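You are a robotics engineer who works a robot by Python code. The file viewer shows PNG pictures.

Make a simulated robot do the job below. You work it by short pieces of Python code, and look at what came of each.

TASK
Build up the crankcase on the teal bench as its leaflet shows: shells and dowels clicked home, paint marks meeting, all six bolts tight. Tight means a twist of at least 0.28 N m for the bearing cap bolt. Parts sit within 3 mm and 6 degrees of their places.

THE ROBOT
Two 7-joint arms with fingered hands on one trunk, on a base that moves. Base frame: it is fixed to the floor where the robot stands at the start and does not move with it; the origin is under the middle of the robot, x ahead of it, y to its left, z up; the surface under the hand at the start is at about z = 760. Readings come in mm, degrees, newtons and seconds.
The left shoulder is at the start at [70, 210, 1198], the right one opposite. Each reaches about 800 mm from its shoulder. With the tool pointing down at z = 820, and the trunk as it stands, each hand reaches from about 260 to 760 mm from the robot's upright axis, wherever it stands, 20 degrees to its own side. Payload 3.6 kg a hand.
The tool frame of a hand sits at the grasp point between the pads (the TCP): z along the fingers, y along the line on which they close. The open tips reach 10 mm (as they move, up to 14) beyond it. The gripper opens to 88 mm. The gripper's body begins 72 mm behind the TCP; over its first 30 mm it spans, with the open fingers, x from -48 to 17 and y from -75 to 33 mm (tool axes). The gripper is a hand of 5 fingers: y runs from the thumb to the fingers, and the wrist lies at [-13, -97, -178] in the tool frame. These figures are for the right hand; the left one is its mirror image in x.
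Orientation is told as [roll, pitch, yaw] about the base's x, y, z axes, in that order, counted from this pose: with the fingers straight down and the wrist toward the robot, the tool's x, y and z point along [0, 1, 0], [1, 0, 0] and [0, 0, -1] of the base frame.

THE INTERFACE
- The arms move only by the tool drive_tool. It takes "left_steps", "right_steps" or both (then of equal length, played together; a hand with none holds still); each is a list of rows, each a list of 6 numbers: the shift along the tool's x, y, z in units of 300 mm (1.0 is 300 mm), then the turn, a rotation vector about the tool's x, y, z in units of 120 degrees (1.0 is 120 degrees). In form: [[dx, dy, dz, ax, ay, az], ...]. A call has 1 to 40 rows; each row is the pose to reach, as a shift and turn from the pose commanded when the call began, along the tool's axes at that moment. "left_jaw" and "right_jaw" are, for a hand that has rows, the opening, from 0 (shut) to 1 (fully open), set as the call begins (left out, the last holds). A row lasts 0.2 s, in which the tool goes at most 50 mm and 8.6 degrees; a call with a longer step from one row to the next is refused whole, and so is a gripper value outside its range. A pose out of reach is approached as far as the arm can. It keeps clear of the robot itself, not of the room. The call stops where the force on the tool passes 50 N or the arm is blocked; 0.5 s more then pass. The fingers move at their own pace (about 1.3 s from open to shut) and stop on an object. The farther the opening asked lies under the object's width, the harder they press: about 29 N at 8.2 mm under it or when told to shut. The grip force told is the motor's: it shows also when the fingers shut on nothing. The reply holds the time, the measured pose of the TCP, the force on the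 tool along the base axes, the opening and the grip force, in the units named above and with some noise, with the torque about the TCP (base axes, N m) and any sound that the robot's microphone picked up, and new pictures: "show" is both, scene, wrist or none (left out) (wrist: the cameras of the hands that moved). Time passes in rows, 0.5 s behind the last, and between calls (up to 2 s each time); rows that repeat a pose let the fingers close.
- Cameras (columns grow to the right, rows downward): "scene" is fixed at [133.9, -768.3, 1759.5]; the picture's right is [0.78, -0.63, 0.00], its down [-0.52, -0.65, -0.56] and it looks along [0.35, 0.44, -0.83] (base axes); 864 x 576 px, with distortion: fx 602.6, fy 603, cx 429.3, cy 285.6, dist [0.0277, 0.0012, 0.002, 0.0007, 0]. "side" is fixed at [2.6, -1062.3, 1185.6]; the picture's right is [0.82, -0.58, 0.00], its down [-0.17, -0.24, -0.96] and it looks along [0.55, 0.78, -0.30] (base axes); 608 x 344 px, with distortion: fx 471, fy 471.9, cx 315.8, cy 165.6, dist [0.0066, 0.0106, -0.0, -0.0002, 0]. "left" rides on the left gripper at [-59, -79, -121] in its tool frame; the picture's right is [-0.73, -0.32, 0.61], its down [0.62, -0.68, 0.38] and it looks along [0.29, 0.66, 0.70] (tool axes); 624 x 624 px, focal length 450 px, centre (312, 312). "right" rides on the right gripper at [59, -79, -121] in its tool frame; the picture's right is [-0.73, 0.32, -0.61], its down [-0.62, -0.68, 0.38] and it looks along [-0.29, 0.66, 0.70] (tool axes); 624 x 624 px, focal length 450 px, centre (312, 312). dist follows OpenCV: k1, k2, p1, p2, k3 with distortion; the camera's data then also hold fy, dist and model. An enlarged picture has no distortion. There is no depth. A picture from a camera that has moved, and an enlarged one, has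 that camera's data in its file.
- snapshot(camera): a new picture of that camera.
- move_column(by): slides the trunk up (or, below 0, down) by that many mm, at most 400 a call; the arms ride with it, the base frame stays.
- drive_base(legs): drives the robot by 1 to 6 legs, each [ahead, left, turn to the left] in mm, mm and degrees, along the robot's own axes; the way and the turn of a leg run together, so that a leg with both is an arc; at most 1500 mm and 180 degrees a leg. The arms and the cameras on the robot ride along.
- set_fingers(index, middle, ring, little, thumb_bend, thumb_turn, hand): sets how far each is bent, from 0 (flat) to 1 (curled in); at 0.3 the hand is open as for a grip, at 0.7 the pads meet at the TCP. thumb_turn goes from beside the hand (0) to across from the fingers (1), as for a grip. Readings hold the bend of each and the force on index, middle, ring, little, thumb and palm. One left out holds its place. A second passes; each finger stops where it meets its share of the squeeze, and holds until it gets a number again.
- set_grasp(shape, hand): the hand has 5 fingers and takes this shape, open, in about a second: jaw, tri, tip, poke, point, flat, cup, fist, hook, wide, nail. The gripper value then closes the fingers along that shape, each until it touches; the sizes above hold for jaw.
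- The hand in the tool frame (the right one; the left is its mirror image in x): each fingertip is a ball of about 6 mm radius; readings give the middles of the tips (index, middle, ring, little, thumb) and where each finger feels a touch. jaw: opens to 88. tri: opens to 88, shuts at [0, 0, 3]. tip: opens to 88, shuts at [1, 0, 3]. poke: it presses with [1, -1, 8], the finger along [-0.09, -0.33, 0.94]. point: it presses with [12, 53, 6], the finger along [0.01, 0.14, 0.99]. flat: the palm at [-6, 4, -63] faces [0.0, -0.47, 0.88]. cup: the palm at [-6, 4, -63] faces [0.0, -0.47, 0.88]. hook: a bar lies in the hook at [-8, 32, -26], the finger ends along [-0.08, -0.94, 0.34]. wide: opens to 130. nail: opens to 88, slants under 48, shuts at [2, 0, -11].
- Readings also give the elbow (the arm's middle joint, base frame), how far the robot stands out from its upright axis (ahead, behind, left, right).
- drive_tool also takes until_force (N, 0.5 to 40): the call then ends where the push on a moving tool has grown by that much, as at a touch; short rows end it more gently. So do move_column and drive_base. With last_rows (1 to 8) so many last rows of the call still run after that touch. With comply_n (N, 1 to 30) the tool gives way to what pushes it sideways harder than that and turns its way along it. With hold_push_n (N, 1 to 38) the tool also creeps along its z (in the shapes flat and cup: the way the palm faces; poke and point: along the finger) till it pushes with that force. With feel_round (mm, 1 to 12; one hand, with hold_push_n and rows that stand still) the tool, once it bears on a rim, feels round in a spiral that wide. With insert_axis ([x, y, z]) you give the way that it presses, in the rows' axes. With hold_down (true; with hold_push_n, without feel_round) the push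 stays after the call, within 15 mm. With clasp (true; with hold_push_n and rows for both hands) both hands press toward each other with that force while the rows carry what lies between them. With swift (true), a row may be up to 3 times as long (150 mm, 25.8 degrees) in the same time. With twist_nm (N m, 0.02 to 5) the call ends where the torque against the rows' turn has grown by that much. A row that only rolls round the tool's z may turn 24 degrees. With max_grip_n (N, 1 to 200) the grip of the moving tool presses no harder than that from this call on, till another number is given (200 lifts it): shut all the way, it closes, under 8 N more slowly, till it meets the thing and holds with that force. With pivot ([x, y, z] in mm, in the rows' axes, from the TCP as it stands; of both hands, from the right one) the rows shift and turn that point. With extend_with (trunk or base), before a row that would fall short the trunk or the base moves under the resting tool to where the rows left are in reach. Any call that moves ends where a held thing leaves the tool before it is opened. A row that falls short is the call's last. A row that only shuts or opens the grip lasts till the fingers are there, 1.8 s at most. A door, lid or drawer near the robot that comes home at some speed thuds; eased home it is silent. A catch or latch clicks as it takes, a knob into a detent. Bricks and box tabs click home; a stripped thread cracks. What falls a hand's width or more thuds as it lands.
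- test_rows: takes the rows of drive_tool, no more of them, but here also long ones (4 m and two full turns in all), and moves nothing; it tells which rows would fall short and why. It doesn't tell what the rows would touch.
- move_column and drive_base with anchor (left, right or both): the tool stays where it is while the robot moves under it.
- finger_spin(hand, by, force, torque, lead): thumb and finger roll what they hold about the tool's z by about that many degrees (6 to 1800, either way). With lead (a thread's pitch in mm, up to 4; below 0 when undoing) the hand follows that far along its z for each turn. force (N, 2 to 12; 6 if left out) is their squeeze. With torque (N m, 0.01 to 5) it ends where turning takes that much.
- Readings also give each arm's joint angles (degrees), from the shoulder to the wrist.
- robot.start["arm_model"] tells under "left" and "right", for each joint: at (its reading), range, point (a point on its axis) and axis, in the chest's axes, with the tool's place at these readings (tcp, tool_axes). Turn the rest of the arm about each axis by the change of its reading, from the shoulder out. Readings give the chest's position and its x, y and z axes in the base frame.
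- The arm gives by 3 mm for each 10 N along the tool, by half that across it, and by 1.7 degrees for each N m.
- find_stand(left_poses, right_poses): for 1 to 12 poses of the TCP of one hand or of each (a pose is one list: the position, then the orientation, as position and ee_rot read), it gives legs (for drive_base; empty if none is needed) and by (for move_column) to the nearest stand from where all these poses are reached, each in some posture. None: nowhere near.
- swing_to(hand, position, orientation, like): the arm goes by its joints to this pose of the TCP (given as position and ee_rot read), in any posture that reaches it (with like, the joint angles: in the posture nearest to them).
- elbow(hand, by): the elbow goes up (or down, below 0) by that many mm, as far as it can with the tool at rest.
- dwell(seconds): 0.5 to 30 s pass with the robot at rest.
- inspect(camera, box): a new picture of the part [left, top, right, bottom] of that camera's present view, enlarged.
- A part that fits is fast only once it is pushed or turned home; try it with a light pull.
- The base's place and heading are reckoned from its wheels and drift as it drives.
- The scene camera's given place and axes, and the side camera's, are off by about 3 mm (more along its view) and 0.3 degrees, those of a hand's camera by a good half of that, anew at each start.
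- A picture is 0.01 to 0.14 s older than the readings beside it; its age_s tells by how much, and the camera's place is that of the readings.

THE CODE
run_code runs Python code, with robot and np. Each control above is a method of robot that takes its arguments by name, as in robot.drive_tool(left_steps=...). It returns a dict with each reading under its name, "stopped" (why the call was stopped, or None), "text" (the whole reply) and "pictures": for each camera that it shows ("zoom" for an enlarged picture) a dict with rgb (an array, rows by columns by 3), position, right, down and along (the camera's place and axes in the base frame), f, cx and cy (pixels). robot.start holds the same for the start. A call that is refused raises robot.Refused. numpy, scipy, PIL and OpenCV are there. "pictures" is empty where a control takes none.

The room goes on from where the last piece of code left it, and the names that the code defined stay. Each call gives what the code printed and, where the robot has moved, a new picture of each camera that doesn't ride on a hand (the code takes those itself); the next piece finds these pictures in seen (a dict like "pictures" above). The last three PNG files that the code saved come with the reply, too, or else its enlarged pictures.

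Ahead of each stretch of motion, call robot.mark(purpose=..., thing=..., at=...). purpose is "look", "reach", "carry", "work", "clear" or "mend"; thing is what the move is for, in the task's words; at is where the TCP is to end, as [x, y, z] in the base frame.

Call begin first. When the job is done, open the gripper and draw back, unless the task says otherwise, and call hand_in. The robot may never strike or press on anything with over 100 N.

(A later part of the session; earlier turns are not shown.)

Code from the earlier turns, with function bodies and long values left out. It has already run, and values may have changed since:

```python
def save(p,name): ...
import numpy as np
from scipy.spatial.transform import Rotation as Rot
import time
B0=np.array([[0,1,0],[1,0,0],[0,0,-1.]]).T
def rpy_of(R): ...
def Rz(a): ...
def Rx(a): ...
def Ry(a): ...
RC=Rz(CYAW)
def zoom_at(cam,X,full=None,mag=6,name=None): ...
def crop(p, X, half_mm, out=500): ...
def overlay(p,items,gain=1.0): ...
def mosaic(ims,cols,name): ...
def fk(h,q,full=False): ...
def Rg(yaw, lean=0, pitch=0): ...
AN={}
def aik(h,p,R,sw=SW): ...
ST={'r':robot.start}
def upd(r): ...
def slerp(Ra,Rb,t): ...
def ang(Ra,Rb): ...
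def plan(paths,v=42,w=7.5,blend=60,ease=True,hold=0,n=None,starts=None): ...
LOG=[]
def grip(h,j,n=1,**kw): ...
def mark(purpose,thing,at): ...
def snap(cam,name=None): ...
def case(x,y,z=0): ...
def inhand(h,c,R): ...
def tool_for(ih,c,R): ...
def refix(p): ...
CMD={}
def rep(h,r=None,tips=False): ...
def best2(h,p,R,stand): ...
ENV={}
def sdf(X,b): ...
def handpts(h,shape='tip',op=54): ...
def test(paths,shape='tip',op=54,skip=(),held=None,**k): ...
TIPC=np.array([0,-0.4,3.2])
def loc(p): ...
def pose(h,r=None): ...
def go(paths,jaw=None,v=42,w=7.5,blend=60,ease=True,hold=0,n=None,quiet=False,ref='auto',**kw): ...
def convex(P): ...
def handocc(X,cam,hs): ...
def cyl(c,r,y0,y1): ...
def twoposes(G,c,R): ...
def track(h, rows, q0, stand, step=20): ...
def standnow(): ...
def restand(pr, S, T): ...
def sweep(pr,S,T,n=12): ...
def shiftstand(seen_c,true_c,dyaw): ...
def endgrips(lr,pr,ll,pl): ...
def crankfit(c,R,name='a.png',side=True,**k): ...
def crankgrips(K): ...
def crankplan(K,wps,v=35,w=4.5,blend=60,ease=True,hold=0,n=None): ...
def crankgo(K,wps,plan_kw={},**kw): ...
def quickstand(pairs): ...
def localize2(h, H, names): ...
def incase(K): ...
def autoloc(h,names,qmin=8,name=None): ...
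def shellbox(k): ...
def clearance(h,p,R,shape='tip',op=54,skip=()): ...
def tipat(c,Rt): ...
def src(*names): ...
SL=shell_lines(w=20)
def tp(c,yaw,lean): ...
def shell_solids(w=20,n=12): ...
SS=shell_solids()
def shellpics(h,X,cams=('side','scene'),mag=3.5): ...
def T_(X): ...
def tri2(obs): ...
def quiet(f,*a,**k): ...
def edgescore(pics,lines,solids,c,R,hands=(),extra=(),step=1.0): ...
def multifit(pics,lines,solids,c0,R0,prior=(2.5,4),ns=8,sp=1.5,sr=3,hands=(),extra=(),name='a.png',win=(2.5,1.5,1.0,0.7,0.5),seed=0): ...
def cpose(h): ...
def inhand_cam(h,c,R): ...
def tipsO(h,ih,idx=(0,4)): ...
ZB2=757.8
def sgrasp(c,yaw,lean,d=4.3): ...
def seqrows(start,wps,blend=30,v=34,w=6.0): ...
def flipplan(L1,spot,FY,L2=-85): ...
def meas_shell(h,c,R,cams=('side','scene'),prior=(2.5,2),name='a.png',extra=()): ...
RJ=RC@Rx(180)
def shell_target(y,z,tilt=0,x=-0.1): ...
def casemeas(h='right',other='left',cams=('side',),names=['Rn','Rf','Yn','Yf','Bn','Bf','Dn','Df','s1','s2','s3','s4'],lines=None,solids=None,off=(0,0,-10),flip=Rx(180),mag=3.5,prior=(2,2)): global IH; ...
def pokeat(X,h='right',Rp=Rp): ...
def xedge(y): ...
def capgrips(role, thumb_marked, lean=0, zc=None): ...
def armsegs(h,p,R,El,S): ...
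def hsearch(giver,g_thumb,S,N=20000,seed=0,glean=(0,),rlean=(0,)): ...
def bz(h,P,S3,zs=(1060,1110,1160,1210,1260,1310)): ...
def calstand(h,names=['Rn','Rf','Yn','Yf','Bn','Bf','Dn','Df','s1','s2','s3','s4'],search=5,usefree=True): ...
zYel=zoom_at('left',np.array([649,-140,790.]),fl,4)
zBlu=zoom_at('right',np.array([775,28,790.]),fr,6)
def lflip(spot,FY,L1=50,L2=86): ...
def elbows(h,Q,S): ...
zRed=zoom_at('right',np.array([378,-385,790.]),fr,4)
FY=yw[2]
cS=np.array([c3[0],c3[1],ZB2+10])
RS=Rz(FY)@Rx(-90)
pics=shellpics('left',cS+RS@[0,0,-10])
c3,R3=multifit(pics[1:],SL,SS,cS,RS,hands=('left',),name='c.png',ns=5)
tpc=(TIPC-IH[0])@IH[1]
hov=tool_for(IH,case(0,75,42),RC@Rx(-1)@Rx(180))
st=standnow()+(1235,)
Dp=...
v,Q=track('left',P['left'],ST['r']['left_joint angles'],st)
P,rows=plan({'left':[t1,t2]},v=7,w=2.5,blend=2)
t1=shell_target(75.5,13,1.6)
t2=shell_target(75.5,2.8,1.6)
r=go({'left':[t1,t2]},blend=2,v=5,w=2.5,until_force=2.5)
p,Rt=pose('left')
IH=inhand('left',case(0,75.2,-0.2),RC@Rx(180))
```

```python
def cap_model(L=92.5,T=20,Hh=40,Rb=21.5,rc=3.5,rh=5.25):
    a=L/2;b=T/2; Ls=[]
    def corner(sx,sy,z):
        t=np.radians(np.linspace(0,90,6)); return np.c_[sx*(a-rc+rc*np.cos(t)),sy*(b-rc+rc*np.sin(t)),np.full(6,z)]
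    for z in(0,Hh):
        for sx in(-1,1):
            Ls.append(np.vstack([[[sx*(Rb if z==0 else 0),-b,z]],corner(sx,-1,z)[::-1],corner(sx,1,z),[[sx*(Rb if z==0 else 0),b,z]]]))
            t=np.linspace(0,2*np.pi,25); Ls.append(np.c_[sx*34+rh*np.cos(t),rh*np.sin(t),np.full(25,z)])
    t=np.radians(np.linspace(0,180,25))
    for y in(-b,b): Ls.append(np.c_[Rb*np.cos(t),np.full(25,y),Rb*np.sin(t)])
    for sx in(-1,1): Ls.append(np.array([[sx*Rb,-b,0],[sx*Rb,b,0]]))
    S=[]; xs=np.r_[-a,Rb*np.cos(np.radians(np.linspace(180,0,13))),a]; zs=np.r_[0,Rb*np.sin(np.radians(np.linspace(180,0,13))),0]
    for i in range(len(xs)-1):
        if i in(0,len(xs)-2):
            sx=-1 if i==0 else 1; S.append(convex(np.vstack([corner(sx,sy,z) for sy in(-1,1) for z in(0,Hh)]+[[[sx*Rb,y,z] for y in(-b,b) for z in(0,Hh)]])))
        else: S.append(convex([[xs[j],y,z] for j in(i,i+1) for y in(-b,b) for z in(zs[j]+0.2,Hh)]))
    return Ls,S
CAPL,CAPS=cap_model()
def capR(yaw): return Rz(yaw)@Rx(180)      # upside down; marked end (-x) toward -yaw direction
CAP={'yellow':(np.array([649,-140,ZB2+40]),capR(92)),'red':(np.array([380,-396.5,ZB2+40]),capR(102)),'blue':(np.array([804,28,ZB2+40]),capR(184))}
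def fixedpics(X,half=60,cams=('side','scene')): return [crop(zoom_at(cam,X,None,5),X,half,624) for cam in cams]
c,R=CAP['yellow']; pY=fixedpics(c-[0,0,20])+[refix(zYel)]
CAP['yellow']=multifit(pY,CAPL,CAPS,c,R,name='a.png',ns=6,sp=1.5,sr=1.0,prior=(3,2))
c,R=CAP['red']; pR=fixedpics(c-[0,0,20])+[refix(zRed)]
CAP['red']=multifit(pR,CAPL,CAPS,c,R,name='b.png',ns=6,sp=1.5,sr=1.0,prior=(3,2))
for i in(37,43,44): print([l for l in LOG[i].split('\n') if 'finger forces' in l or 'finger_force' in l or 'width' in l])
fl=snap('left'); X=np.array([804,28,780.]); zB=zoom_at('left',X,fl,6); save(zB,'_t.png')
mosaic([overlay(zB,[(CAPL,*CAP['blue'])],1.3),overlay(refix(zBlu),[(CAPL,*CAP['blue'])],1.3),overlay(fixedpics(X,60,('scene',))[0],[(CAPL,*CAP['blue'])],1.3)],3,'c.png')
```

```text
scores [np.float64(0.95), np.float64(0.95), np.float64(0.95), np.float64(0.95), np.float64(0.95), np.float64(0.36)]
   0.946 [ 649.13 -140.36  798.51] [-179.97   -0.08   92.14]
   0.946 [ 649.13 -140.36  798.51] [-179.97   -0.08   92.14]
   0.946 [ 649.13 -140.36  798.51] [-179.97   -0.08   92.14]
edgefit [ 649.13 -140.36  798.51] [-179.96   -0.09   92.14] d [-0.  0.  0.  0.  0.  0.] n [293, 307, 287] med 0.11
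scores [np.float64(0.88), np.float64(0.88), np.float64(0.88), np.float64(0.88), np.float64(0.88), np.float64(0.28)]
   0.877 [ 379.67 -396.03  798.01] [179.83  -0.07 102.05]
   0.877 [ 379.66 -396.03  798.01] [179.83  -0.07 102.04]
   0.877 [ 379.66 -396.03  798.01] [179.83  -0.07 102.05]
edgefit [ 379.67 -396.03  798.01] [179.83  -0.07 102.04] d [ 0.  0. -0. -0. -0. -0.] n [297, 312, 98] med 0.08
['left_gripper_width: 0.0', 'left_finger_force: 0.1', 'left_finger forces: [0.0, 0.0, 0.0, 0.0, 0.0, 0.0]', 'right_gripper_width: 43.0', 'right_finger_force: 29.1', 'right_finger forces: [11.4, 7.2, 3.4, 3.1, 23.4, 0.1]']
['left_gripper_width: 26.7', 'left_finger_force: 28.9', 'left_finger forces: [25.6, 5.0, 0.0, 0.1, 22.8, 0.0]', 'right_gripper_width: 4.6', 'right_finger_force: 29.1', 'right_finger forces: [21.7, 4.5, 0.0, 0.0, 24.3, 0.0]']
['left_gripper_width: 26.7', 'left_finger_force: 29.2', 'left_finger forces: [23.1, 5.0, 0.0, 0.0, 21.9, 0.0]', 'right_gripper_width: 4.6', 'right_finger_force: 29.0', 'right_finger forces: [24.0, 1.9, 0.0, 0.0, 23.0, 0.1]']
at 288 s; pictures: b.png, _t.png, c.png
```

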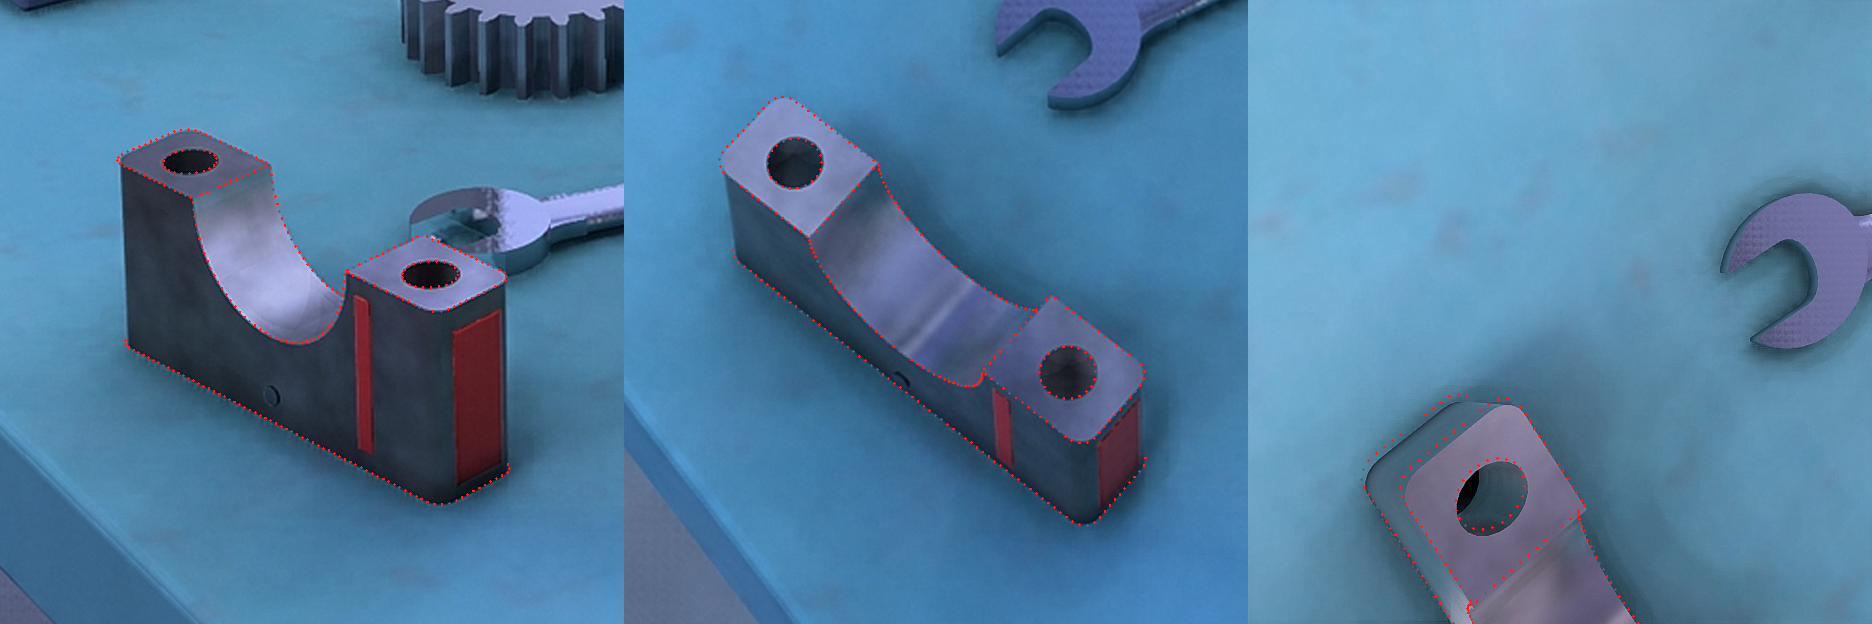

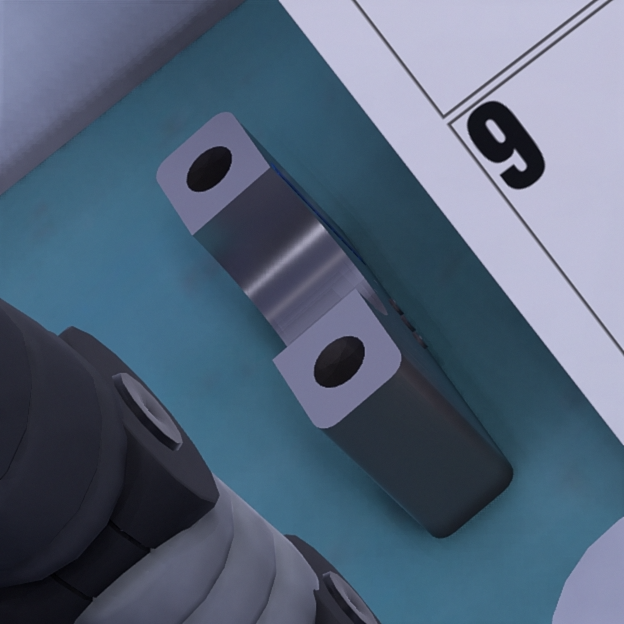

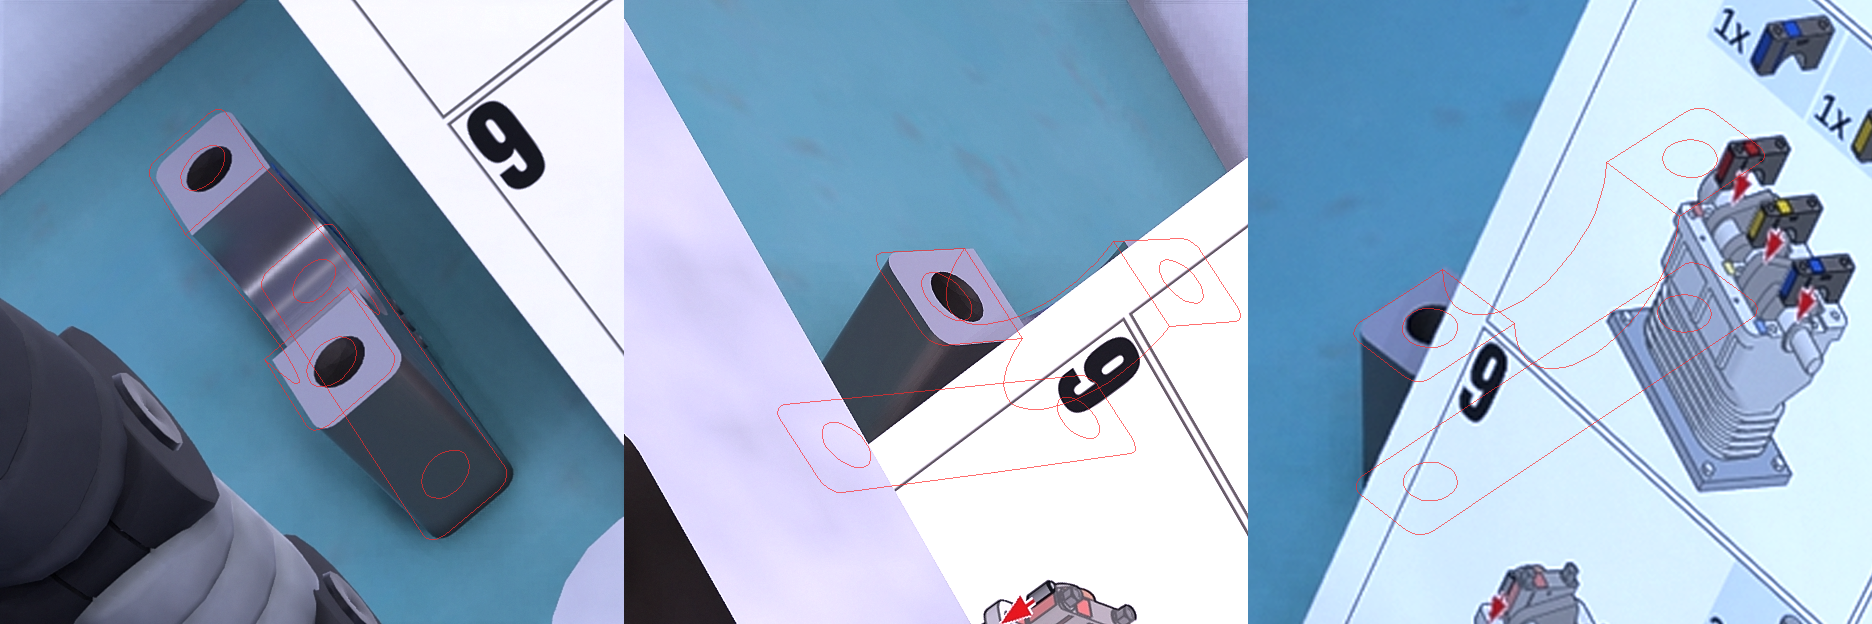

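```python
c,R=CAP['blue']; CAP['blue']=multifit([loc(zB),refix(zBlu)],CAPL,CAPS,c,R,name='_t.png',ns=6,sp=1,sr=0.7,prior=(2,0.7))
CAP['blue']=(np.array([CAP['blue'][0][0],CAP['blue'][0][1],798.5]),capR(Rot.from_matrix(CAP['blue'][1]).as_euler('xyz',degrees=True)[2]))
XO={'right':-1.5,'left':1.5}     # cap's mid-plane in tool x
def capgrip(h,role,thumb_marked,lean=0,z=None):
    if role=='recv': R=Rz(0 if thumb_marked else 180)@B0@Ry(lean); z=31.5 if z is None else z
    else: R=Rx(180)@Rz(0 if thumb_marked else 180)@B0@Ry(lean); z=10 if z is None else z
    return np.array([0,0,z])-R@np.array([XO[h],0,2.]),R
def at(C,G): return C[0]+C[1]@G[0],C[1]@G[1]
SBn=standnow(); print(SBn)
Gb=capgrip('left','give',False); pickB=at(CAP['blue'],Gb); print(pickB[0],rpy_of(pickB[1]))
Rb=capgrip('right','recv',True); placeB=at((case(0,-75,0),RC),Rb); hovB=(placeB[0]+[0,-3,45],placeB[1])
Ry_=capgrip('left','recv',True); placeY=at((case(0,0,0),RC),Ry_); placeR=at((case(0,75,0),RC),Ry_)
Gy=capgrip('right','give',True); pickY=at(CAP['yellow'],Gy); pickR=at(CAP['red'],Gy)
for zc in(1040,1070,1100,1130,1160,1200,1240,1280,1320):
    S=SBn+(zc,); f=lambda h,P,dz=0:(lambda b:(int(b[0]),int(b[2])))(best2(h,P[0]+[0,0,dz],P[1],S))
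    print(zc,'pickB',f('left',pickB),'placeB',f('right',placeB),f('right',placeB,45),'pickY',f('right',pickY),'placeY',f('left',placeY),f('left',placeY,45),'pickR',f('right',pickR),'placeR',f('left',placeR),f('left',placeR,45))
```

```text
scores [np.float64(0.57), np.float64(0.57), np.float64(0.57), np.float64(0.57), np.float64(0.57), np.float64(0.57)]
   0.57 [803.85  27.79 797.83] [-179.82   -0.22 -175.87]
   0.569 [803.79  27.78 797.89] [-179.83   -0.22 -175.87]
   0.569 [803.82  27.78 797.86] [-179.83   -0.22 -175.87]
edgefit [803.76  27.77 797.91] [-179.84   -0.23 -175.86] d [-0.1  -0.02  0.08  0.01  0.    0.01] n [293, 53] med 0.07
(np.float64(35.33784981702253), np.float64(-1.6691233918982418), np.float64(-10.034740556315876))
[803.86  26.27 790.5 ] [0.   0.   4.14]
1040 pickB (25, 594) placeB (22, 345) (23, 360) pickY (-30, 999) placeY (21, 389) (20, 403) pickR (18, 443) placeR (18, 341) (18, 357)
1070 pickB (17, 599) placeB (21, 337) (22, 349) pickY (-30, 999) placeY (20, 383) (20, 393) pickR (13, 449) placeR (19, 334) (19, 346)
1100 pickB (-30, 999) placeB (20, 332) (22, 341) pickY (-30, 999) placeY (20, 378) (21, 386) pickR (14, 457) placeR (17, 329) (18, 337)
1130 pickB (-30, 999) placeB (19, 330) (20, 335) pickY (-30, 999) placeY (19, 376) (20, 380) pickR (16, 467) placeR (17, 327) (18, 331)
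1160 pickB (-30, 999) placeB (19, 331) (19, 331) pickY (-30, 999) placeY (19, 377) (19, 377) pickR (19, 478) placeR (16, 327) (17, 328)
1200 pickB (-30, 999) placeB (20, 336) (19, 331) pickY (-30, 999) placeY (17, 381) (19, 377) pickR (20, 495) placeR (14, 332) (16, 327)
1240 pickB (-30, 999) placeB (21, 345) (20, 335) pickY (-30, 999) placeY (15, 389) (17, 380) pickR (23, 515) placeR (13, 342) (14, 331)
1280 pickB (-30, 999) placeB (21, 359) (21, 344) pickY (-30, 999) placeY (14, 402) (15, 388) pickR (24, 538) placeR (12, 355) (14, 340)
1320 pickB (-30, 999) placeB (22, 376) (21, 357) pickY (-30, 999) placeY (14, 417) (14, 400) pickR (23, 562) placeR (11, 373) (12, 354)
at 288 s; pictures: _t.png
```

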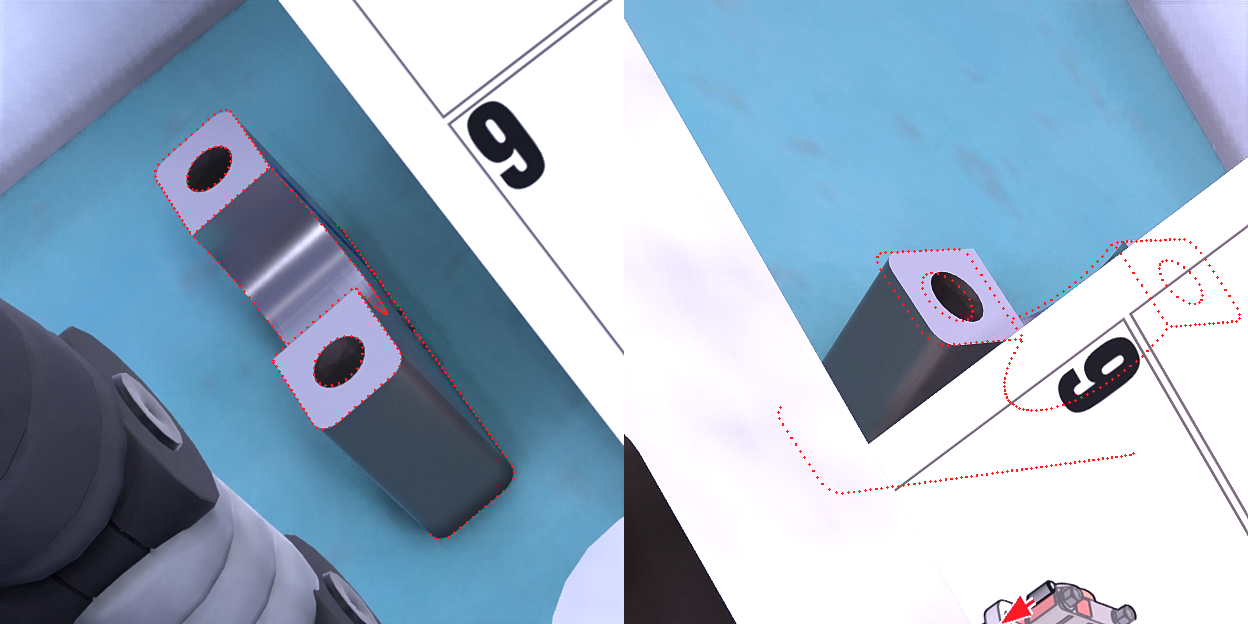

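```python
for k in('ring','jaws'): pass
ENV['sh']=(case(0,0,0),RC,np.array([21.5,85,21.5]))
def clearS(h,P,shape='wide',op=100,skip=()):
    S=handpts(h,shape,op); S[-1,3]=18; X=P[0]+S[:,:3]@P[1].T; return min((float((sdf(X,b)-S[:,3]).min()),k) for k,b in ENV.items() if k not in skip)
def handhand(Pl,Pr):
    A=handpts('left','wide',100); B=handpts('right','wide',100); A=A[A[:,2]<-25]; B=B[B[:,2]<-25]
    XA=Pl[0]+A[:,:3]@Pl[1].T; XB=Pr[0]+B[:,:3]@Pr[1].T; return (np.linalg.norm(XA[:,None]-XB[None],axis=2)-A[:,3,None]-B[None,:,3]).min()
def torq(Ra,Rb,G):   # worst share of weight across the cap's thickness on the way
    return max(abs((slerp(Ra,Rb,t)@G[1].T)[2,1]) for t in np.linspace(0,1,7))
def hsearch2(giver,G,Rv,pick,place,S,N=12000,seed=1,zr=(900,1150),tq=0.55):
    recv='left' if giver=='right' else 'right'; rg=np.random.default_rng(seed); out=[]; Rs=Rot.random(N,random_state=seed).as_matrix()
    for R in Rs:
        if abs(R[2,1])>tq: continue
        Rgv=R@G[1]; Rrc=R@Rv[1]; a1,a2=ang(pick[1],Rgv),ang(Rrc,place[1])
        if max(a1,a2)>150: continue
        if max(torq(pick[1],Rgv,G),torq(Rrc,place[1],Rv))>tq: continue
        for j in range(4):
            c=np.array([S[0],S[1],0])+Rz(S[2])@np.array([rg.uniform(380,620),rg.uniform(-250,250),rg.uniform(*zr)])
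            Pg,Pr=at((c,R),G),at((c,R),Rv); a=best2(giver,*Pg,S)
            if a[0]<14: continue
            b=best2(recv,*Pr,S)
            if b[0]<14: continue
            A=armsegs(giver,*Pg,a[3],S); B=armsegs(recv,*Pr,b[3],S)
            if np.linalg.norm(A[:,None]-B[None],axis=2).min()<170: continue
            if min(clearS(giver,Pg)[0],clearS(recv,Pr)[0])<30: continue
            if min(float(sdf(np.vstack([A,B]),bx).min()) for bx in ENV.values())<85: continue
            out.append((min(a[0],b[0],30)-0.1*(a1+a2),min(a[0],b[0]),round(a1),round(a2),c,R,a[1],b[1]))
    out.sort(key=lambda t:-t[0]); return out
Gb=capgrip('left','give',False,lean=-6); pickB=at(CAP['blue'],Gb); print(rpy_of(pickB[1]),[ (z,best2('left',*pickB,SBn+(z,))[:3:2]) for z in(1040,1060,1080)])
S=SBn+(1055,); t0=time.time()
oB=hsearch2('left',Gb,Rb,pickB,placeB,S,N=9000); print(len(oB),time.time()-t0)
for sc,m,a1,a2,c,R,qa,qb in oB[:14]: print(round(m),a1,a2,np.round(c),'x',np.round(R[:,0],2),'z',np.round(R[:,2],2),np.round(qa).astype(int),np.round(qb).astype(int))
```

```text
[-6.   -0.    4.14] [(1040, (np.float64(32.06771496770409), np.float64(588.7866565293124))), (1060, (np.float64(29.16062008521348), np.float64(591.6263533804124))), (1080, (np.float64(24.865625019087332), np.float64(595.1249928556545)))]
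122 12.020280122756958
32 101 108 [ 490. -268. 1132.] x [-0.26  0.39  0.88] z [-0.63 -0.76  0.16] [105  12 -90  74 -27  45 -81] [ 41  67 -23 104   0  49  72]
38 135 81 [ 488. -224. 1109.] x [0.28 0.55 0.78] z [-0.36 -0.7   0.62] [ 93  23 -89  87   2  38 -85] [ 86  72 -65 106 -21  43 123]
36 95 122 [ 558.  -65. 1122.] x [-0.43  0.22  0.88] z [-0.43 -0.9   0.02] [ 121   44 -109   94  -23   45  -87] [ 63  35 -51  92   0  45  56]
30 135 81 [ 482. -273. 1138.] x [0.28 0.55 0.78] z [-0.36 -0.7   0.62] [ 97  14 -90  79   4  37 -83] [ 125   74 -107   98   -3   51  110]
39 124 96 [ 519. -179. 1077.] x [-0.05  0.61  0.79] z [-0.45 -0.72  0.53] [  92   30  -92   90    0   35 -105] [ 93  65 -83 104  -2  42  82]
38 124 96 [ 518. -161. 1072.] x [-0.05  0.61  0.79] z [-0.45 -0.72  0.53] [  92   34  -93   93    2   36 -106] [ 67  59 -50 106 -28  42 102]
28 113 95 [ 396. -307. 1050.] x [0.16 0.12 0.98] z [-0.49 -0.85  0.19] [ 98   8 -89  88 -41  39 -41] [-11  55  26 116 -12  53 106]
30 104 120 [ 451. -166. 1124.] x [ 0.02 -0.24  0.97] z [-0.24 -0.95 -0.23] [ 139   22 -115   97  -22   50  -34] [ 30  48 -27 114  20  43  73]
30 142 83 [ 566. -172. 1141.] x [0.19 0.73 0.66] z [-0.3  -0.6   0.74] [ 86  25 -79  77   3  45 -92] [ 124   47 -109   82   -2   51  106]
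30 145 84 [ 524. -175. 1091.] x [0.28 0.63 0.73] z [-0.14 -0.72  0.67] [ 71  29 -65  96 -32  32 -57] [110  57 -99  91  -3  51 111]
29 116 106 [ 601.  -97. 1131.] x [-0.07  0.31  0.95] z [-0.32 -0.91  0.27] [ 118   33 -115   77    2   52  -86] [ 78  38 -63  80  -1  46  85]
33 138 96 [ 495.  -43. 1150.] x [0.42 0.22 0.88] z [-0.04 -0.97  0.26] [ 126   52 -109  106   -9   48  -37] [ 51  22 -22 108 110 -43  -8]
28 128 90 [ 431. -278. 1097.] x [ 0.48 -0.01  0.88] z [-0.32 -0.93  0.17] [111  10 -98  81 -14  48 -35] [  8  56  13 116 -26  42 143]
28 84 130 [ 424. -164. 1134.] x [-0.43 -0.12  0.9 ] z [-0.34 -0.9  -0.28] [ 135   28 -104  108  -49   45  -35] [ 30  49 -26 116  17  52  50]
at 288 s; pictures: none, as the robot has not moved
```

```python
def trackset(h,rows,Q0,stand,step=22):
    bx,by,hd,zc=stand; Rh=Rz(hd); Qp=np.array(Q0,float); Vp=np.full(len(Qp),99.); hist=[]
    for p,R in rows:
        r=aik(h,Rh.T@(p-[bx,by,zc]),Rh.T@R)
        if r is None: return -99,None
        Q,mg,El,d=r; ok=((El[:,1]*AN[h]['sg']>150)|(El[:,0]>230))&(El[:,2]+zc>880); m=np.where(ok[None],mg,-30).ravel(); Q=Q.reshape(-1,7); k=m>-4
        if not k.any(): return -50,None
        Q=Q[k];m=m[k]; D=np.abs(Q[:,None]-Qp[None]).max(2); Vv=np.where(D<step,Vp[None]-D*0.01,-999); j=Vv.argmax(1); Vp=np.minimum(Vv.max(1),m); hist.append((Q,j)); Qp=Q
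    i=Vp.argmax(); v=Vp[i]; out=[]
    for Q,j in hist[::-1]: out.append(Q[i]); i=j[i]
    return v,np.array(out[::-1])
pl,Rl=pose('left'); dzc=1055-1238
startL=(pl+[0,0,0],Rl)
hovPB=(pickB[0]+[-8,4,62],pickB[1])
rows=seqrows(startL,[(np.array([640,60,960.]),Rg(2,-6)),hovPB,pickB])
v,Qpick=trackset('left',rows,[ST['r']['left_joint angles']],S,step=35); print(v,np.round(Qpick[-1]))
res=[]
for o in oB[:60]:
    sc,m,a1,a2,c,R,qa,qb=o; Pg,Pr=at((c,R),Gb),at((c,R),Rb)
    r1=seqrows(pickB,[(pickB[0]+[-20,10,70],pickB[1]),(np.array([650,30,1010.]),slerp(pickB[1],Pg[1],0.3)),Pg],blend=[40,90],v=30,w=5)
    v1,Q1=trackset('left',r1,[Qpick[-1]],S)
    r2=seqrows(hovB,[(hovB[0]+[0,-10,45],slerp(hovB[1],Pr[1],0.25)),Pr],blend=40,v=30,w=5)
    v2,Q2=trackset('right',r2,[[70,44,-80,122,42,-72,85],[100,42,-112,120,55,-60,100]],S,step=28)
    res.append((min(v1,v2),v1,v2,o,Q1,Q2))
res.sort(key=lambda t:-t[0])
for v,v1,v2,o,Q1,Q2 in res[:10]: print(round(v1,1),round(v2,1),o[2],o[3],np.round(o[4]),'x',np.round(o[5][:,0],2),'z',np.round(o[5][:,2],2),None if Q1 is None else np.round(Q1[-1]).astype(int),None if Q2 is None else np.round(Q2[-1]).astype(int))
```

```text
5.7876194193871 [ 78.  11. -79.  32.  57. -52.  44.]
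14.7 1.4 84 127 [ 392. -258. 1124.] x [-0.23 -0.35  0.91] z [-0.4  -0.81 -0.42] [ 136    3 -104   83  148  -60  146] [  4  58  -8 121  36  58  51]
16.4 -999.0 101 108 [ 490. -268. 1132.] x [-0.26  0.39  0.88] z [-0.63 -0.76  0.16] [103  12 -86  74 148 -46 102] [ 34  43   3 104 142 -58 -78]
4.4 -999.0 135 81 [ 488. -224. 1109.] x [0.28 0.55 0.78] z [-0.36 -0.7   0.62] [ 78  20 -69  87 151 -41 117] [ 50  27   7 106 101 -84 -21]
21.4 -999.0 95 122 [ 558.  -65. 1122.] x [-0.43  0.22  0.88] z [-0.43 -0.9   0.02] [109  45 -93  94 142 -49 104] [ 49  20 -25  92 144 -52 -98]
3.9 -999.0 135 81 [ 482. -273. 1138.] x [0.28 0.55 0.78] z [-0.36 -0.7   0.62] [ 84  12 -71  79 152 -39 118] [ 55  38   5  98 112 -83 -25]
15.0 -999.0 124 96 [ 519. -179. 1077.] x [-0.05  0.61  0.79] z [-0.45 -0.72  0.53] [ 76  28 -70  90 148 -39  98] [ 46  24   0 104 107 -77 -49]
15.1 -999.0 124 96 [ 518. -161. 1072.] x [-0.05  0.61  0.79] z [-0.45 -0.72  0.53] [ 72  30 -66  93 144 -41 101] [ 45  28  -6 106 109 -70 -50]
11.5 -999.0 113 95 [ 396. -307. 1050.] x [0.16 0.12 0.98] z [-0.49 -0.85  0.19] [104   7 -95  88 150 -36 132] [-11  55  26 116 168 -53 -74]
13.2 -999.0 104 120 [ 451. -166. 1124.] x [ 0.02 -0.24  0.97] z [-0.24 -0.95 -0.23] [ 133   24 -108   97  149  -53  153] [  30   48  -27  114 -160  -43 -107]
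2.9 -999.0 142 83 [ 566. -172. 1141.] x [0.19 0.73 0.66] z [-0.3  -0.6   0.74] [ 76  22 -62  77 160 -46 102] [ 73  24 -16  82 101 -84 -34]
at 288 s; pictures: none, as the robot has not moved
```

```python
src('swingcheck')
for zc in(1055,1150,1240,1320):
    print(zc,[(l,(lambda b:(int(b[0]),None if b[1] is None else np.round(b[1]).astype(int).tolist()))(best2('right',placeB[0],Rg(179,l),SBn+(zc,)))) for l in(0,-12)],int(best2('left',placeB[0],Rg(179,0),SBn+(zc,))[0]))
def fkW(h,q,S):
    p,R,Pj,X=fk(h,q,True); Q=Rz(S[2]); o=np.array([S[0],S[1],S[3]]); return o+Q@p,Q@R,o+Pj@Q.T
def solsS(h,P,S,minm=5):
    Q_=Rz(S[2]); r=aik(h,Q_.T@(P[0]-[S[0],S[1],S[3]]),Q_.T@P[1])
    if r is None: return []
    Q,mg,El,d=r; ok=((El[:,1]*AN[h]['sg']>170)|(El[:,0]>230))&(El[:,2]+S[3]>880); return [(Q[b,i],mg[b,i]) for b in range(4) for i in range(Q.shape[1]) if mg[b,i]>minm and ok[i]]
hiB=(hovB[0]+[0,-12,35],hovB[1])
E=solsS('right',hiB,S,10); print([np.round(q).astype(int).tolist() for q,m in E][::2])
for o in oB[:12]:
    sc,m,a1,a2,c,R,qa,qb=o; Pr=at((c,R),Rb); F=solsS('right',Pr,S,14)
    q0,q1=min(((a,b) for a,_ in F for b,_ in E),key=lambda t:np.linalg.norm(t[0]-t[1]))
    path=[fkW('right',q0+(q1-q0)*t,S) for t in np.linspace(0,1,15)]
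    cl=min(clearS('right',P[:2])[0] for P in path); dev=max(np.linalg.norm(P[0]-(Pr[0]+(hiB[0]-Pr[0])*t)) for P,t in zip(path,np.linspace(0,1,15)))
    print(np.round(c),np.round(q0).astype(int),np.round(q1).astype(int),'clear',round(cl),'dev',round(dev),'tq',round(max(abs(P[1][2,0]) for P in path),2))
```

```text
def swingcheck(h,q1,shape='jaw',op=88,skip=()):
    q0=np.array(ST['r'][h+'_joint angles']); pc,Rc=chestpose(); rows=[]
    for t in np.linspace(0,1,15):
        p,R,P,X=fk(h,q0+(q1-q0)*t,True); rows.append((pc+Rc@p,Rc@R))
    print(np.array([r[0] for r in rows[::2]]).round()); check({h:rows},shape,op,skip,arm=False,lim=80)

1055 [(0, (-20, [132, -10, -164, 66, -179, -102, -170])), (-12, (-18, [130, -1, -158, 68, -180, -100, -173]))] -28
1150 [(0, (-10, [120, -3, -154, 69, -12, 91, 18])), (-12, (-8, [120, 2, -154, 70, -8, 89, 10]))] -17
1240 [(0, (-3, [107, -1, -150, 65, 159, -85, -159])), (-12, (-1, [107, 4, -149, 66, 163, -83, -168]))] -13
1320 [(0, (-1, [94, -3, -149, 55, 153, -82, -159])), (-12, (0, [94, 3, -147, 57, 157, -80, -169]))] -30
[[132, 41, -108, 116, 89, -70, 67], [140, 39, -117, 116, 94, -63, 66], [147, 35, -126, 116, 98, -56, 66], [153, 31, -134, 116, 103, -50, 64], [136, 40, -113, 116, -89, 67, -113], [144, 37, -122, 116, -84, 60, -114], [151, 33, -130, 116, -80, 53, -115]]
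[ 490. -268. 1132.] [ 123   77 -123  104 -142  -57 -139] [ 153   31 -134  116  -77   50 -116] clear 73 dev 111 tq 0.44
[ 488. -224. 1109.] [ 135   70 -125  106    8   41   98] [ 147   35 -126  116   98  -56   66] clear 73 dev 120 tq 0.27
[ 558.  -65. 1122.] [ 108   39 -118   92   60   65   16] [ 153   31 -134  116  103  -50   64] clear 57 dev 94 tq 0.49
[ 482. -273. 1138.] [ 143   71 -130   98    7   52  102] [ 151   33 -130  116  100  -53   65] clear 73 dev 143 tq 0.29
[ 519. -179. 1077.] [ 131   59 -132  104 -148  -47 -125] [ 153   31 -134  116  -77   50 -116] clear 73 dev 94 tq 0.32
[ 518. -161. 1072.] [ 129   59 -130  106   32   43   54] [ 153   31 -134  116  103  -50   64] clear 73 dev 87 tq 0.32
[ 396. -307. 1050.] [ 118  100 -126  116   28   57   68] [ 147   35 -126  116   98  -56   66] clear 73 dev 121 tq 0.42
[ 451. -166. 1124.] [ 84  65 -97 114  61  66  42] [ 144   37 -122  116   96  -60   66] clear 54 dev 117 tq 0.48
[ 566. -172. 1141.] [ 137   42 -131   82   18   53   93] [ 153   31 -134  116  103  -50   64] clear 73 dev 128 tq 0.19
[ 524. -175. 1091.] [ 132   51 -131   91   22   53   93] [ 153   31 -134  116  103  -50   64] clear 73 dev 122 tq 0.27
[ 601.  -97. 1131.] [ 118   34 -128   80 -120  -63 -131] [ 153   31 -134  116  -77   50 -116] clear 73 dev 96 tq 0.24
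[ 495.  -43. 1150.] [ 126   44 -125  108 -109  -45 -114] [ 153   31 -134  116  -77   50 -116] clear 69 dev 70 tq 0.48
at 288 s; pictures: none, as the robot has not moved
```

```python
S=SBn+(1200,)
Gb=capgrip('left','give',False,lean=-8); pickB=at(CAP['blue'],Gb)
Rb=capgrip('right','recv',True,lean=8); placeB=at((case(0,-75,0),RC),Rb); hovB=(placeB[0]+[0,-3,45],placeB[1]); hiB=(hovB[0]+[0,-10,30],hovB[1])
E=np.array([q for q,m in solsS('right',hiB,S,10) if q[4]>0]); print(np.round(E).astype(int)[::2])
qL0=np.array([78,11,-79,40,57,-52,44.])
def search3(giver,G,Rv,qg,E,S,N=30000,seed=2,zr=(950,1300),tq=0.8):
    recv='left' if giver=='right' else 'right'; rg=np.random.default_rng(seed); out=[]; Rs=Rot.random(N,random_state=seed).as_matrix(); W=np.array([1,1,1,0.5,1,1.3,1])
    for R in Rs:
        if abs(R[2,1])>tq: continue
        c=np.array([S[0],S[1],0])+Rz(S[2])@np.array([rg.uniform(380,620),rg.uniform(-250,250),rg.uniform(*zr)])
        Pg,Pr=at((c,R),G),at((c,R),Rv); A=solsS(giver,Pg,S,14)
        if not A: continue
        B=solsS(recv,Pr,S,14)
        if not B: continue
        A=np.array([a for a,m in A]); B=np.array([b for b,m in B]); da=np.linalg.norm((A-qg)*W,axis=1); db=np.linalg.norm((B[:,None]-E[None])*W,axis=2).min(1)
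        out.append((np.hypot(da.min(),db.min()),da.min(),db.min(),c,R,A[da.argmin()],B[db.argmin()]))
    out.sort(key=lambda t:t[0]); good=[]
    for o in out[:150]:
        c,R,qa,qb=o[3:]; Pg,Pr=at((c,R),G),at((c,R),Rv)
        A=armsegs(giver,*Pg,fkW(giver,qa,S)[2][3],S); B=armsegs(recv,*Pr,fkW(recv,qb,S)[2][3],S)
        if np.linalg.norm(A[:,None]-B[None],axis=2).min()<170: continue
        if min(clearS(giver,Pg)[0],clearS(recv,Pr)[0])<30: continue
        if min(float(sdf(np.vstack([A,B]),bx).min()) for bx in ENV.values())<85: continue
        good.append(o)
    return good
t0=time.time(); o3=search3('left',Gb,Rb,qL0,E,S); print(len(o3),time.time()-t0)
for sc,da,db,c,R,qa,qb in o3[:14]: print(round(da),round(db),np.round(c),'x',np.round(R[:,0],2),'z',np.round(R[:,2],2),np.round(qa).astype(int),np.round(qb).astype(int))
```

```text
[[  95   50  -94  125   60  -68   76]
 [ 106   48 -106  125   62  -62   80]
 [ 115   46 -117  125   63  -56   84]
 [ 123   42 -126  125   64  -49   88]
 [ 130   38 -135  125   64  -43   92]]
113 15.656387329101562
121 86 [ 479. -106. 1169.] x [ 0.32  0.19 -0.93] z [ 0.33 -0.94 -0.08] [ 55  43 -65 113  24  26  26] [ 80  51 -70  98 137 -64  98]
86 124 [ 425.  -96. 1267.] x [ 0.    0.65 -0.76] z [ 0.15 -0.75 -0.65] [ 65  36 -38 125  92 -45   1] [ 48  49 -36 116 146 -54 121]
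117 97 [ 479. -106. 1211.] x [ 0.08  0.23 -0.97] z [ 0.1  -0.97 -0.22] [ 71  45 -74 111  29  27  50] [ 82  56 -70 105 140 -59 121]
110 106 [ 431. -120. 1168.] x [ 0.49  0.52 -0.7 ] z [ 0.47 -0.84 -0.29] [ 73  48 -77 128  -4   2  48] [ 56  54 -54 104 148 -60  70]
102 115 [ 520.  -71. 1245.] x [-0.22  0.54 -0.81] z [ 0.01 -0.83 -0.55] [ 51  27 -24 107 102 -51 -13] [ 68  40 -55  94 147 -61 131]
119 97 [ 470. -133. 1144.] x [ 0.06  0.26 -0.96] z [ 0.07 -0.97 -0.25] [ 68  41 -82 107  33  30  41] [ 75  62 -75 107 144 -55 109]
109 108 [ 550.  -57. 1172.] x [-0.09  0.7   0.71] z [-0.64 -0.59  0.5 ] [ 60  35 -53  82 148 -66  79] [ 109   48 -109  110   29   21   44]
110 110 [ 541.  -78. 1159.] x [-0.08  0.8   0.6 ] z [-0.55 -0.54  0.64] [ 45  26 -37  86 139 -63  83] [ 125   43 -126  106   26   30   55]
124 96 [ 510.    6. 1163.] x [-0.14  0.82  0.56] z [-0.55 -0.53  0.64] [ 33  37 -27  99 144 -64  81] [ 123   36 -118  113   29   17   53]
120 102 [ 503. -200. 1178.] x [ 0.25  0.34 -0.91] z [ 0.07 -0.94 -0.33] [ 83  27 -89  90  25  33  50] [ 68  62 -62  95 148 -62  96]
122 102 [ 512.  -59. 1113.] x [-0.13  0.42 -0.9 ] z [ 0.12 -0.89 -0.43] [ 72  54 -87 109  29  28  56] [ 63  40 -66  90 143 -61 110]
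131 91 [ 454. -176. 1107.] x [ 0.32  0.13 -0.94] z [ 0.11 -0.99 -0.1 ] [ 61  30 -81  98  24  39  26] [ 78  70 -83 110 142 -51  91]
130 91 [ 484. -121. 1097.] x [0.65 0.45 0.62] z [-0.21 -0.67  0.71] [ 48  30 -56  90 150 -61 121] [ 119   59 -130  118   35   20   82]
125 99 [ 389. -248. 1192.] x [ 0.65  0.05 -0.75] z [-0.   -1.   -0.07] [ 78  18 -84  97  17  35  26] [ 132   97 -124  124  146  -49   79]
at 288 s; pictures: none, as the robot has not moved
```

```python
hovPB=(pickB[0]+[-4,7,48],pickB[1])
mid=(np.array([705,62,1045.]),pickB[1])
p,Rt=pose('left')
test({'left':[(p+[40,20,30],Rt),mid]},shape='tip',op=50,blend=40)
mark('reach','blue cap',pickB[0])
go({'left':[(p+[40,20,30],Rt),mid]},blend=40,v=40)
r=upd(robot.move_column(by=-185)); CMD.clear(); LOG.append(r['text']); rep('left'); rep('right')
upd(robot.set_grasp(shape='wide',hand='left')); rep('left',tips=True)
P=test({'left':[hovPB,pickB]},shape='wide',op=114,skip=('blucap',),blend=20)
```

```text
8 rows: ['every row is in reach']
left hand clearance {} 
   arm (min,max over elbow, row) {} 
   margins [16, 18, 20, 22, 25, 25, 27, 28]
t=290.1 left p=[ 704.67   62.6  1046.02] rpy=[-8.05 -0.19  4.1 ] F=[ 0.   0.8 -0.5] T=[ 0.    0.01 -0.03] w=48.9 g=0.0 ff=[0.0, 0.0, 0.0, 0.0, 0.0, 0.1] q=[109.2, 35.7, -121.1, 87.6, 70.3, -50.5, 80.1] cz=1233.0
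   err [-0.33  0.6   1.02] 0.2 meas-cmd [-0.46  0.81  1.39] 0.27 rows 8
t=292.9 left p=[704.57  63.73 861.88] rpy=[-8.   -0.36  4.13] F=[ 0.2 -0.3 -1. ] T=[-0.05  0.    0.  ] w=48.9 g=0.0 ff=[0.1, 0.2, 0.0, 0.0, 0.1, 0.0] q=[108.6, 35.8, -120.9, 87.6, 69.6, -50.4, 80.5] cz=1051.3
t=292.9 right p=[ 410.98 -306.66  885.92] rpy=[ 0.    0.15 35.13] F=[-0.4 -0.1 -0.1] T=[0.02 0.   0.05] w=51.2 g=0.1 ff=[0.0, 0.0, 0.0, 0.0, 0.1, 0.0] q=[93.9, 81.2, -91.3, 129.2, 89.9, -54.7, 3.6] cz=1051.3
t=293.8 left p=[705.76  62.98 860.12] rpy=[-7.91 -0.41  4.04] F=[0.  0.2 0.8] T=[ 0.   -0.01 -0.02] w=127.8 g=0.1 ff=[0.0, 0.1, 0.0, 0.1, 0.1, 0.0] q=[108.5, 35.7, -121.0, 87.5, 69.6, -50.3, 80.5] cz=1051.4
  tips [[-4.6, 70.3, -11.5], [8.8, 65.7, -8.7], [23.2, 64.3, -10.0], [38.9, 58.0, -23.4], [1.6, -69.8, -11.0]] bend [0.14, 0.19, 0.18, 0.15, 0.0, 1.0]
6 rows: ['every row is in reach']
left hand clearance {'leaflet': (17.6, 5, (13, -48, -113)), 'bench': (18.9, 5, (23, 63, 3))} 
   arm (min,max over elbow, row) {'kflange': (19, 78, 5)} 
   margins [29, 31, 33, 34, 35, 33]
at 294 s; pictures: scene, side
```

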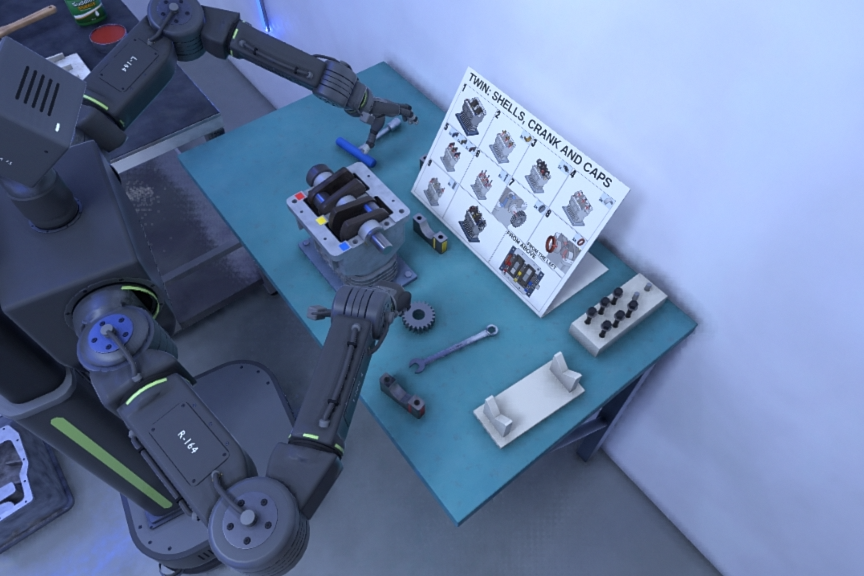

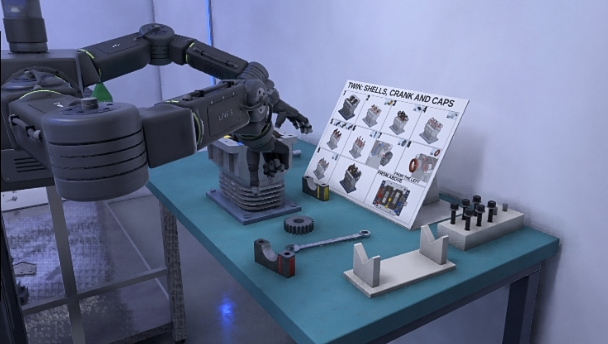

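```python
def cappics(h,C,mag=2.0,cams=(),other=None,half=65):
    X=C[0]+C[1]@[0,0,20]; out=[loc(zoom_at(h,X,snap(h),mag))]
    for cam in cams: out.append(crop(zoom_at(cam,X,None,5),X,half,624))
    if other:
        fo=snap(other); d=np.linalg.norm(X-fo['position']); out.append(loc(zoom_at(other,X,fo,float(np.clip(d/85,1.2,6)))))
    return out
pics=cappics('left',CAP['blue'],3.0)
Cb=multifit(pics,CAPL,CAPS,*CAP['blue'],hands=('left',),name='b.png',ns=5,sp=1,sr=0.6,prior=(2.5,0.7))
print(Cb[0]-CAP['blue'][0],cpose('left')[0]-pose('left')[0])
cB=np.array([Cb[0][0],Cb[0][1],798.3])-(cpose('left')[0]-pose('left')[0])*[1,1,0]; cB=(cB+CAP['blue'][0])/2
pickB=at((cB,CAP['blue'][1]),Gb); hovPB=(pickB[0]+[-2,4,36],pickB[1])
go({'left':[hovPB,pickB]},jaw={'left':113/130},blend=22,v=26)
rep('left',tips=True)
pics=cappics('left',CAP['blue'],1.6)
Cb=multifit(pics,CAPL,CAPS,*CAP['blue'],hands=('left',),name='a.png',ns=5,sp=1,sr=0.6,prior=(2.5,0.7))
IH=inhand_cam('left',*Cb); print(tipsO('left',IH,(0,1,2,3,4)))
```

```text
scores [np.float64(0.96), np.float64(0.96), np.float64(0.96), np.float64(0.92), np.float64(0.72)]
   0.956 [804.66  26.41 797.9 ] [ 179.97    0.07 -175.86]
   0.956 [804.69  26.41 797.86] [ 179.96    0.1  -175.86]
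   0.955 [804.73  26.42 797.81] [-180.      0.1  -175.86]
edgefit [804.7   26.41 797.85] [ 179.98    0.09 -175.86] d [ 0.04  0.   -0.05 -0.01 -0.02 -0.  ] n [238] med 0.07
[ 0.94 -1.36 -0.65] [ 0.28 -0.1  -0.28]
t=296.0 left p=[803.67  25.1  790.88] rpy=[-8.12  0.22  4.29] F=[-0.5  0.5  0.2] T=[0.01 0.   0.03] w=112.8 g=0.1 ff=[0.0, 0.0, 0.1, 0.0, 0.0, 0.1] q=[88.4, 13.6, -111.4, 38.0, 83.4, -43.3, 52.1] cz=1051.4
   err [-0.5  -0.84  0.29] 0.29 meas-cmd [-0.66 -1.15  0.4 ] 0.4 rows 8
t=296.0 left p=[803.67  25.1  790.88] rpy=[-8.12  0.22  4.29] F=[-0.5  0.5  0.2] T=[0.01 0.   0.03] w=112.8 g=0.1 ff=[0.0, 0.0, 0.1, 0.0, 0.0, 0.1] q=[88.4, 13.6, -111.4, 38.0, 83.4, -43.3, 52.1] cz=1051.4
  tips [[-5.2, 62.4, -6.3], [8.5, 62.7, -4.6], [23.1, 62.3, -6.8], [36.1, 59.4, -24.9], [-0.4, -62.8, -5.5]] bend [0.21, 0.22, 0.2, 0.11, 0.0, 1.0]
scores [np.float64(0.91), np.float64(0.9), np.float64(0.9), np.float64(0.9), np.float64(0.9)]
   0.914 [803.51  26.6  799.02] [-179.89   -0.02 -175.85]
   0.904 [803.28  26.57 799.04] [-179.92    0.38 -175.95]
   0.903 [803.28  26.57 799.03] [-179.9     0.4  -175.95]
edgefit [803.49  26.6  799.03] [-179.89   -0.02 -175.85] d [-0.01 -0.    0.01 -0.   -0.    0.  ] n [264] med 0.07
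[[-62.62  -5.66   1.2 ]
 [-62.86   7.67   4.8 ]
 [-62.42  22.43   4.66]
 [-59.55  37.83 -11.46]
 [ 62.6   -1.39   2.04]]
at 296 s; pictures: scene, side, b.png, a.png
```

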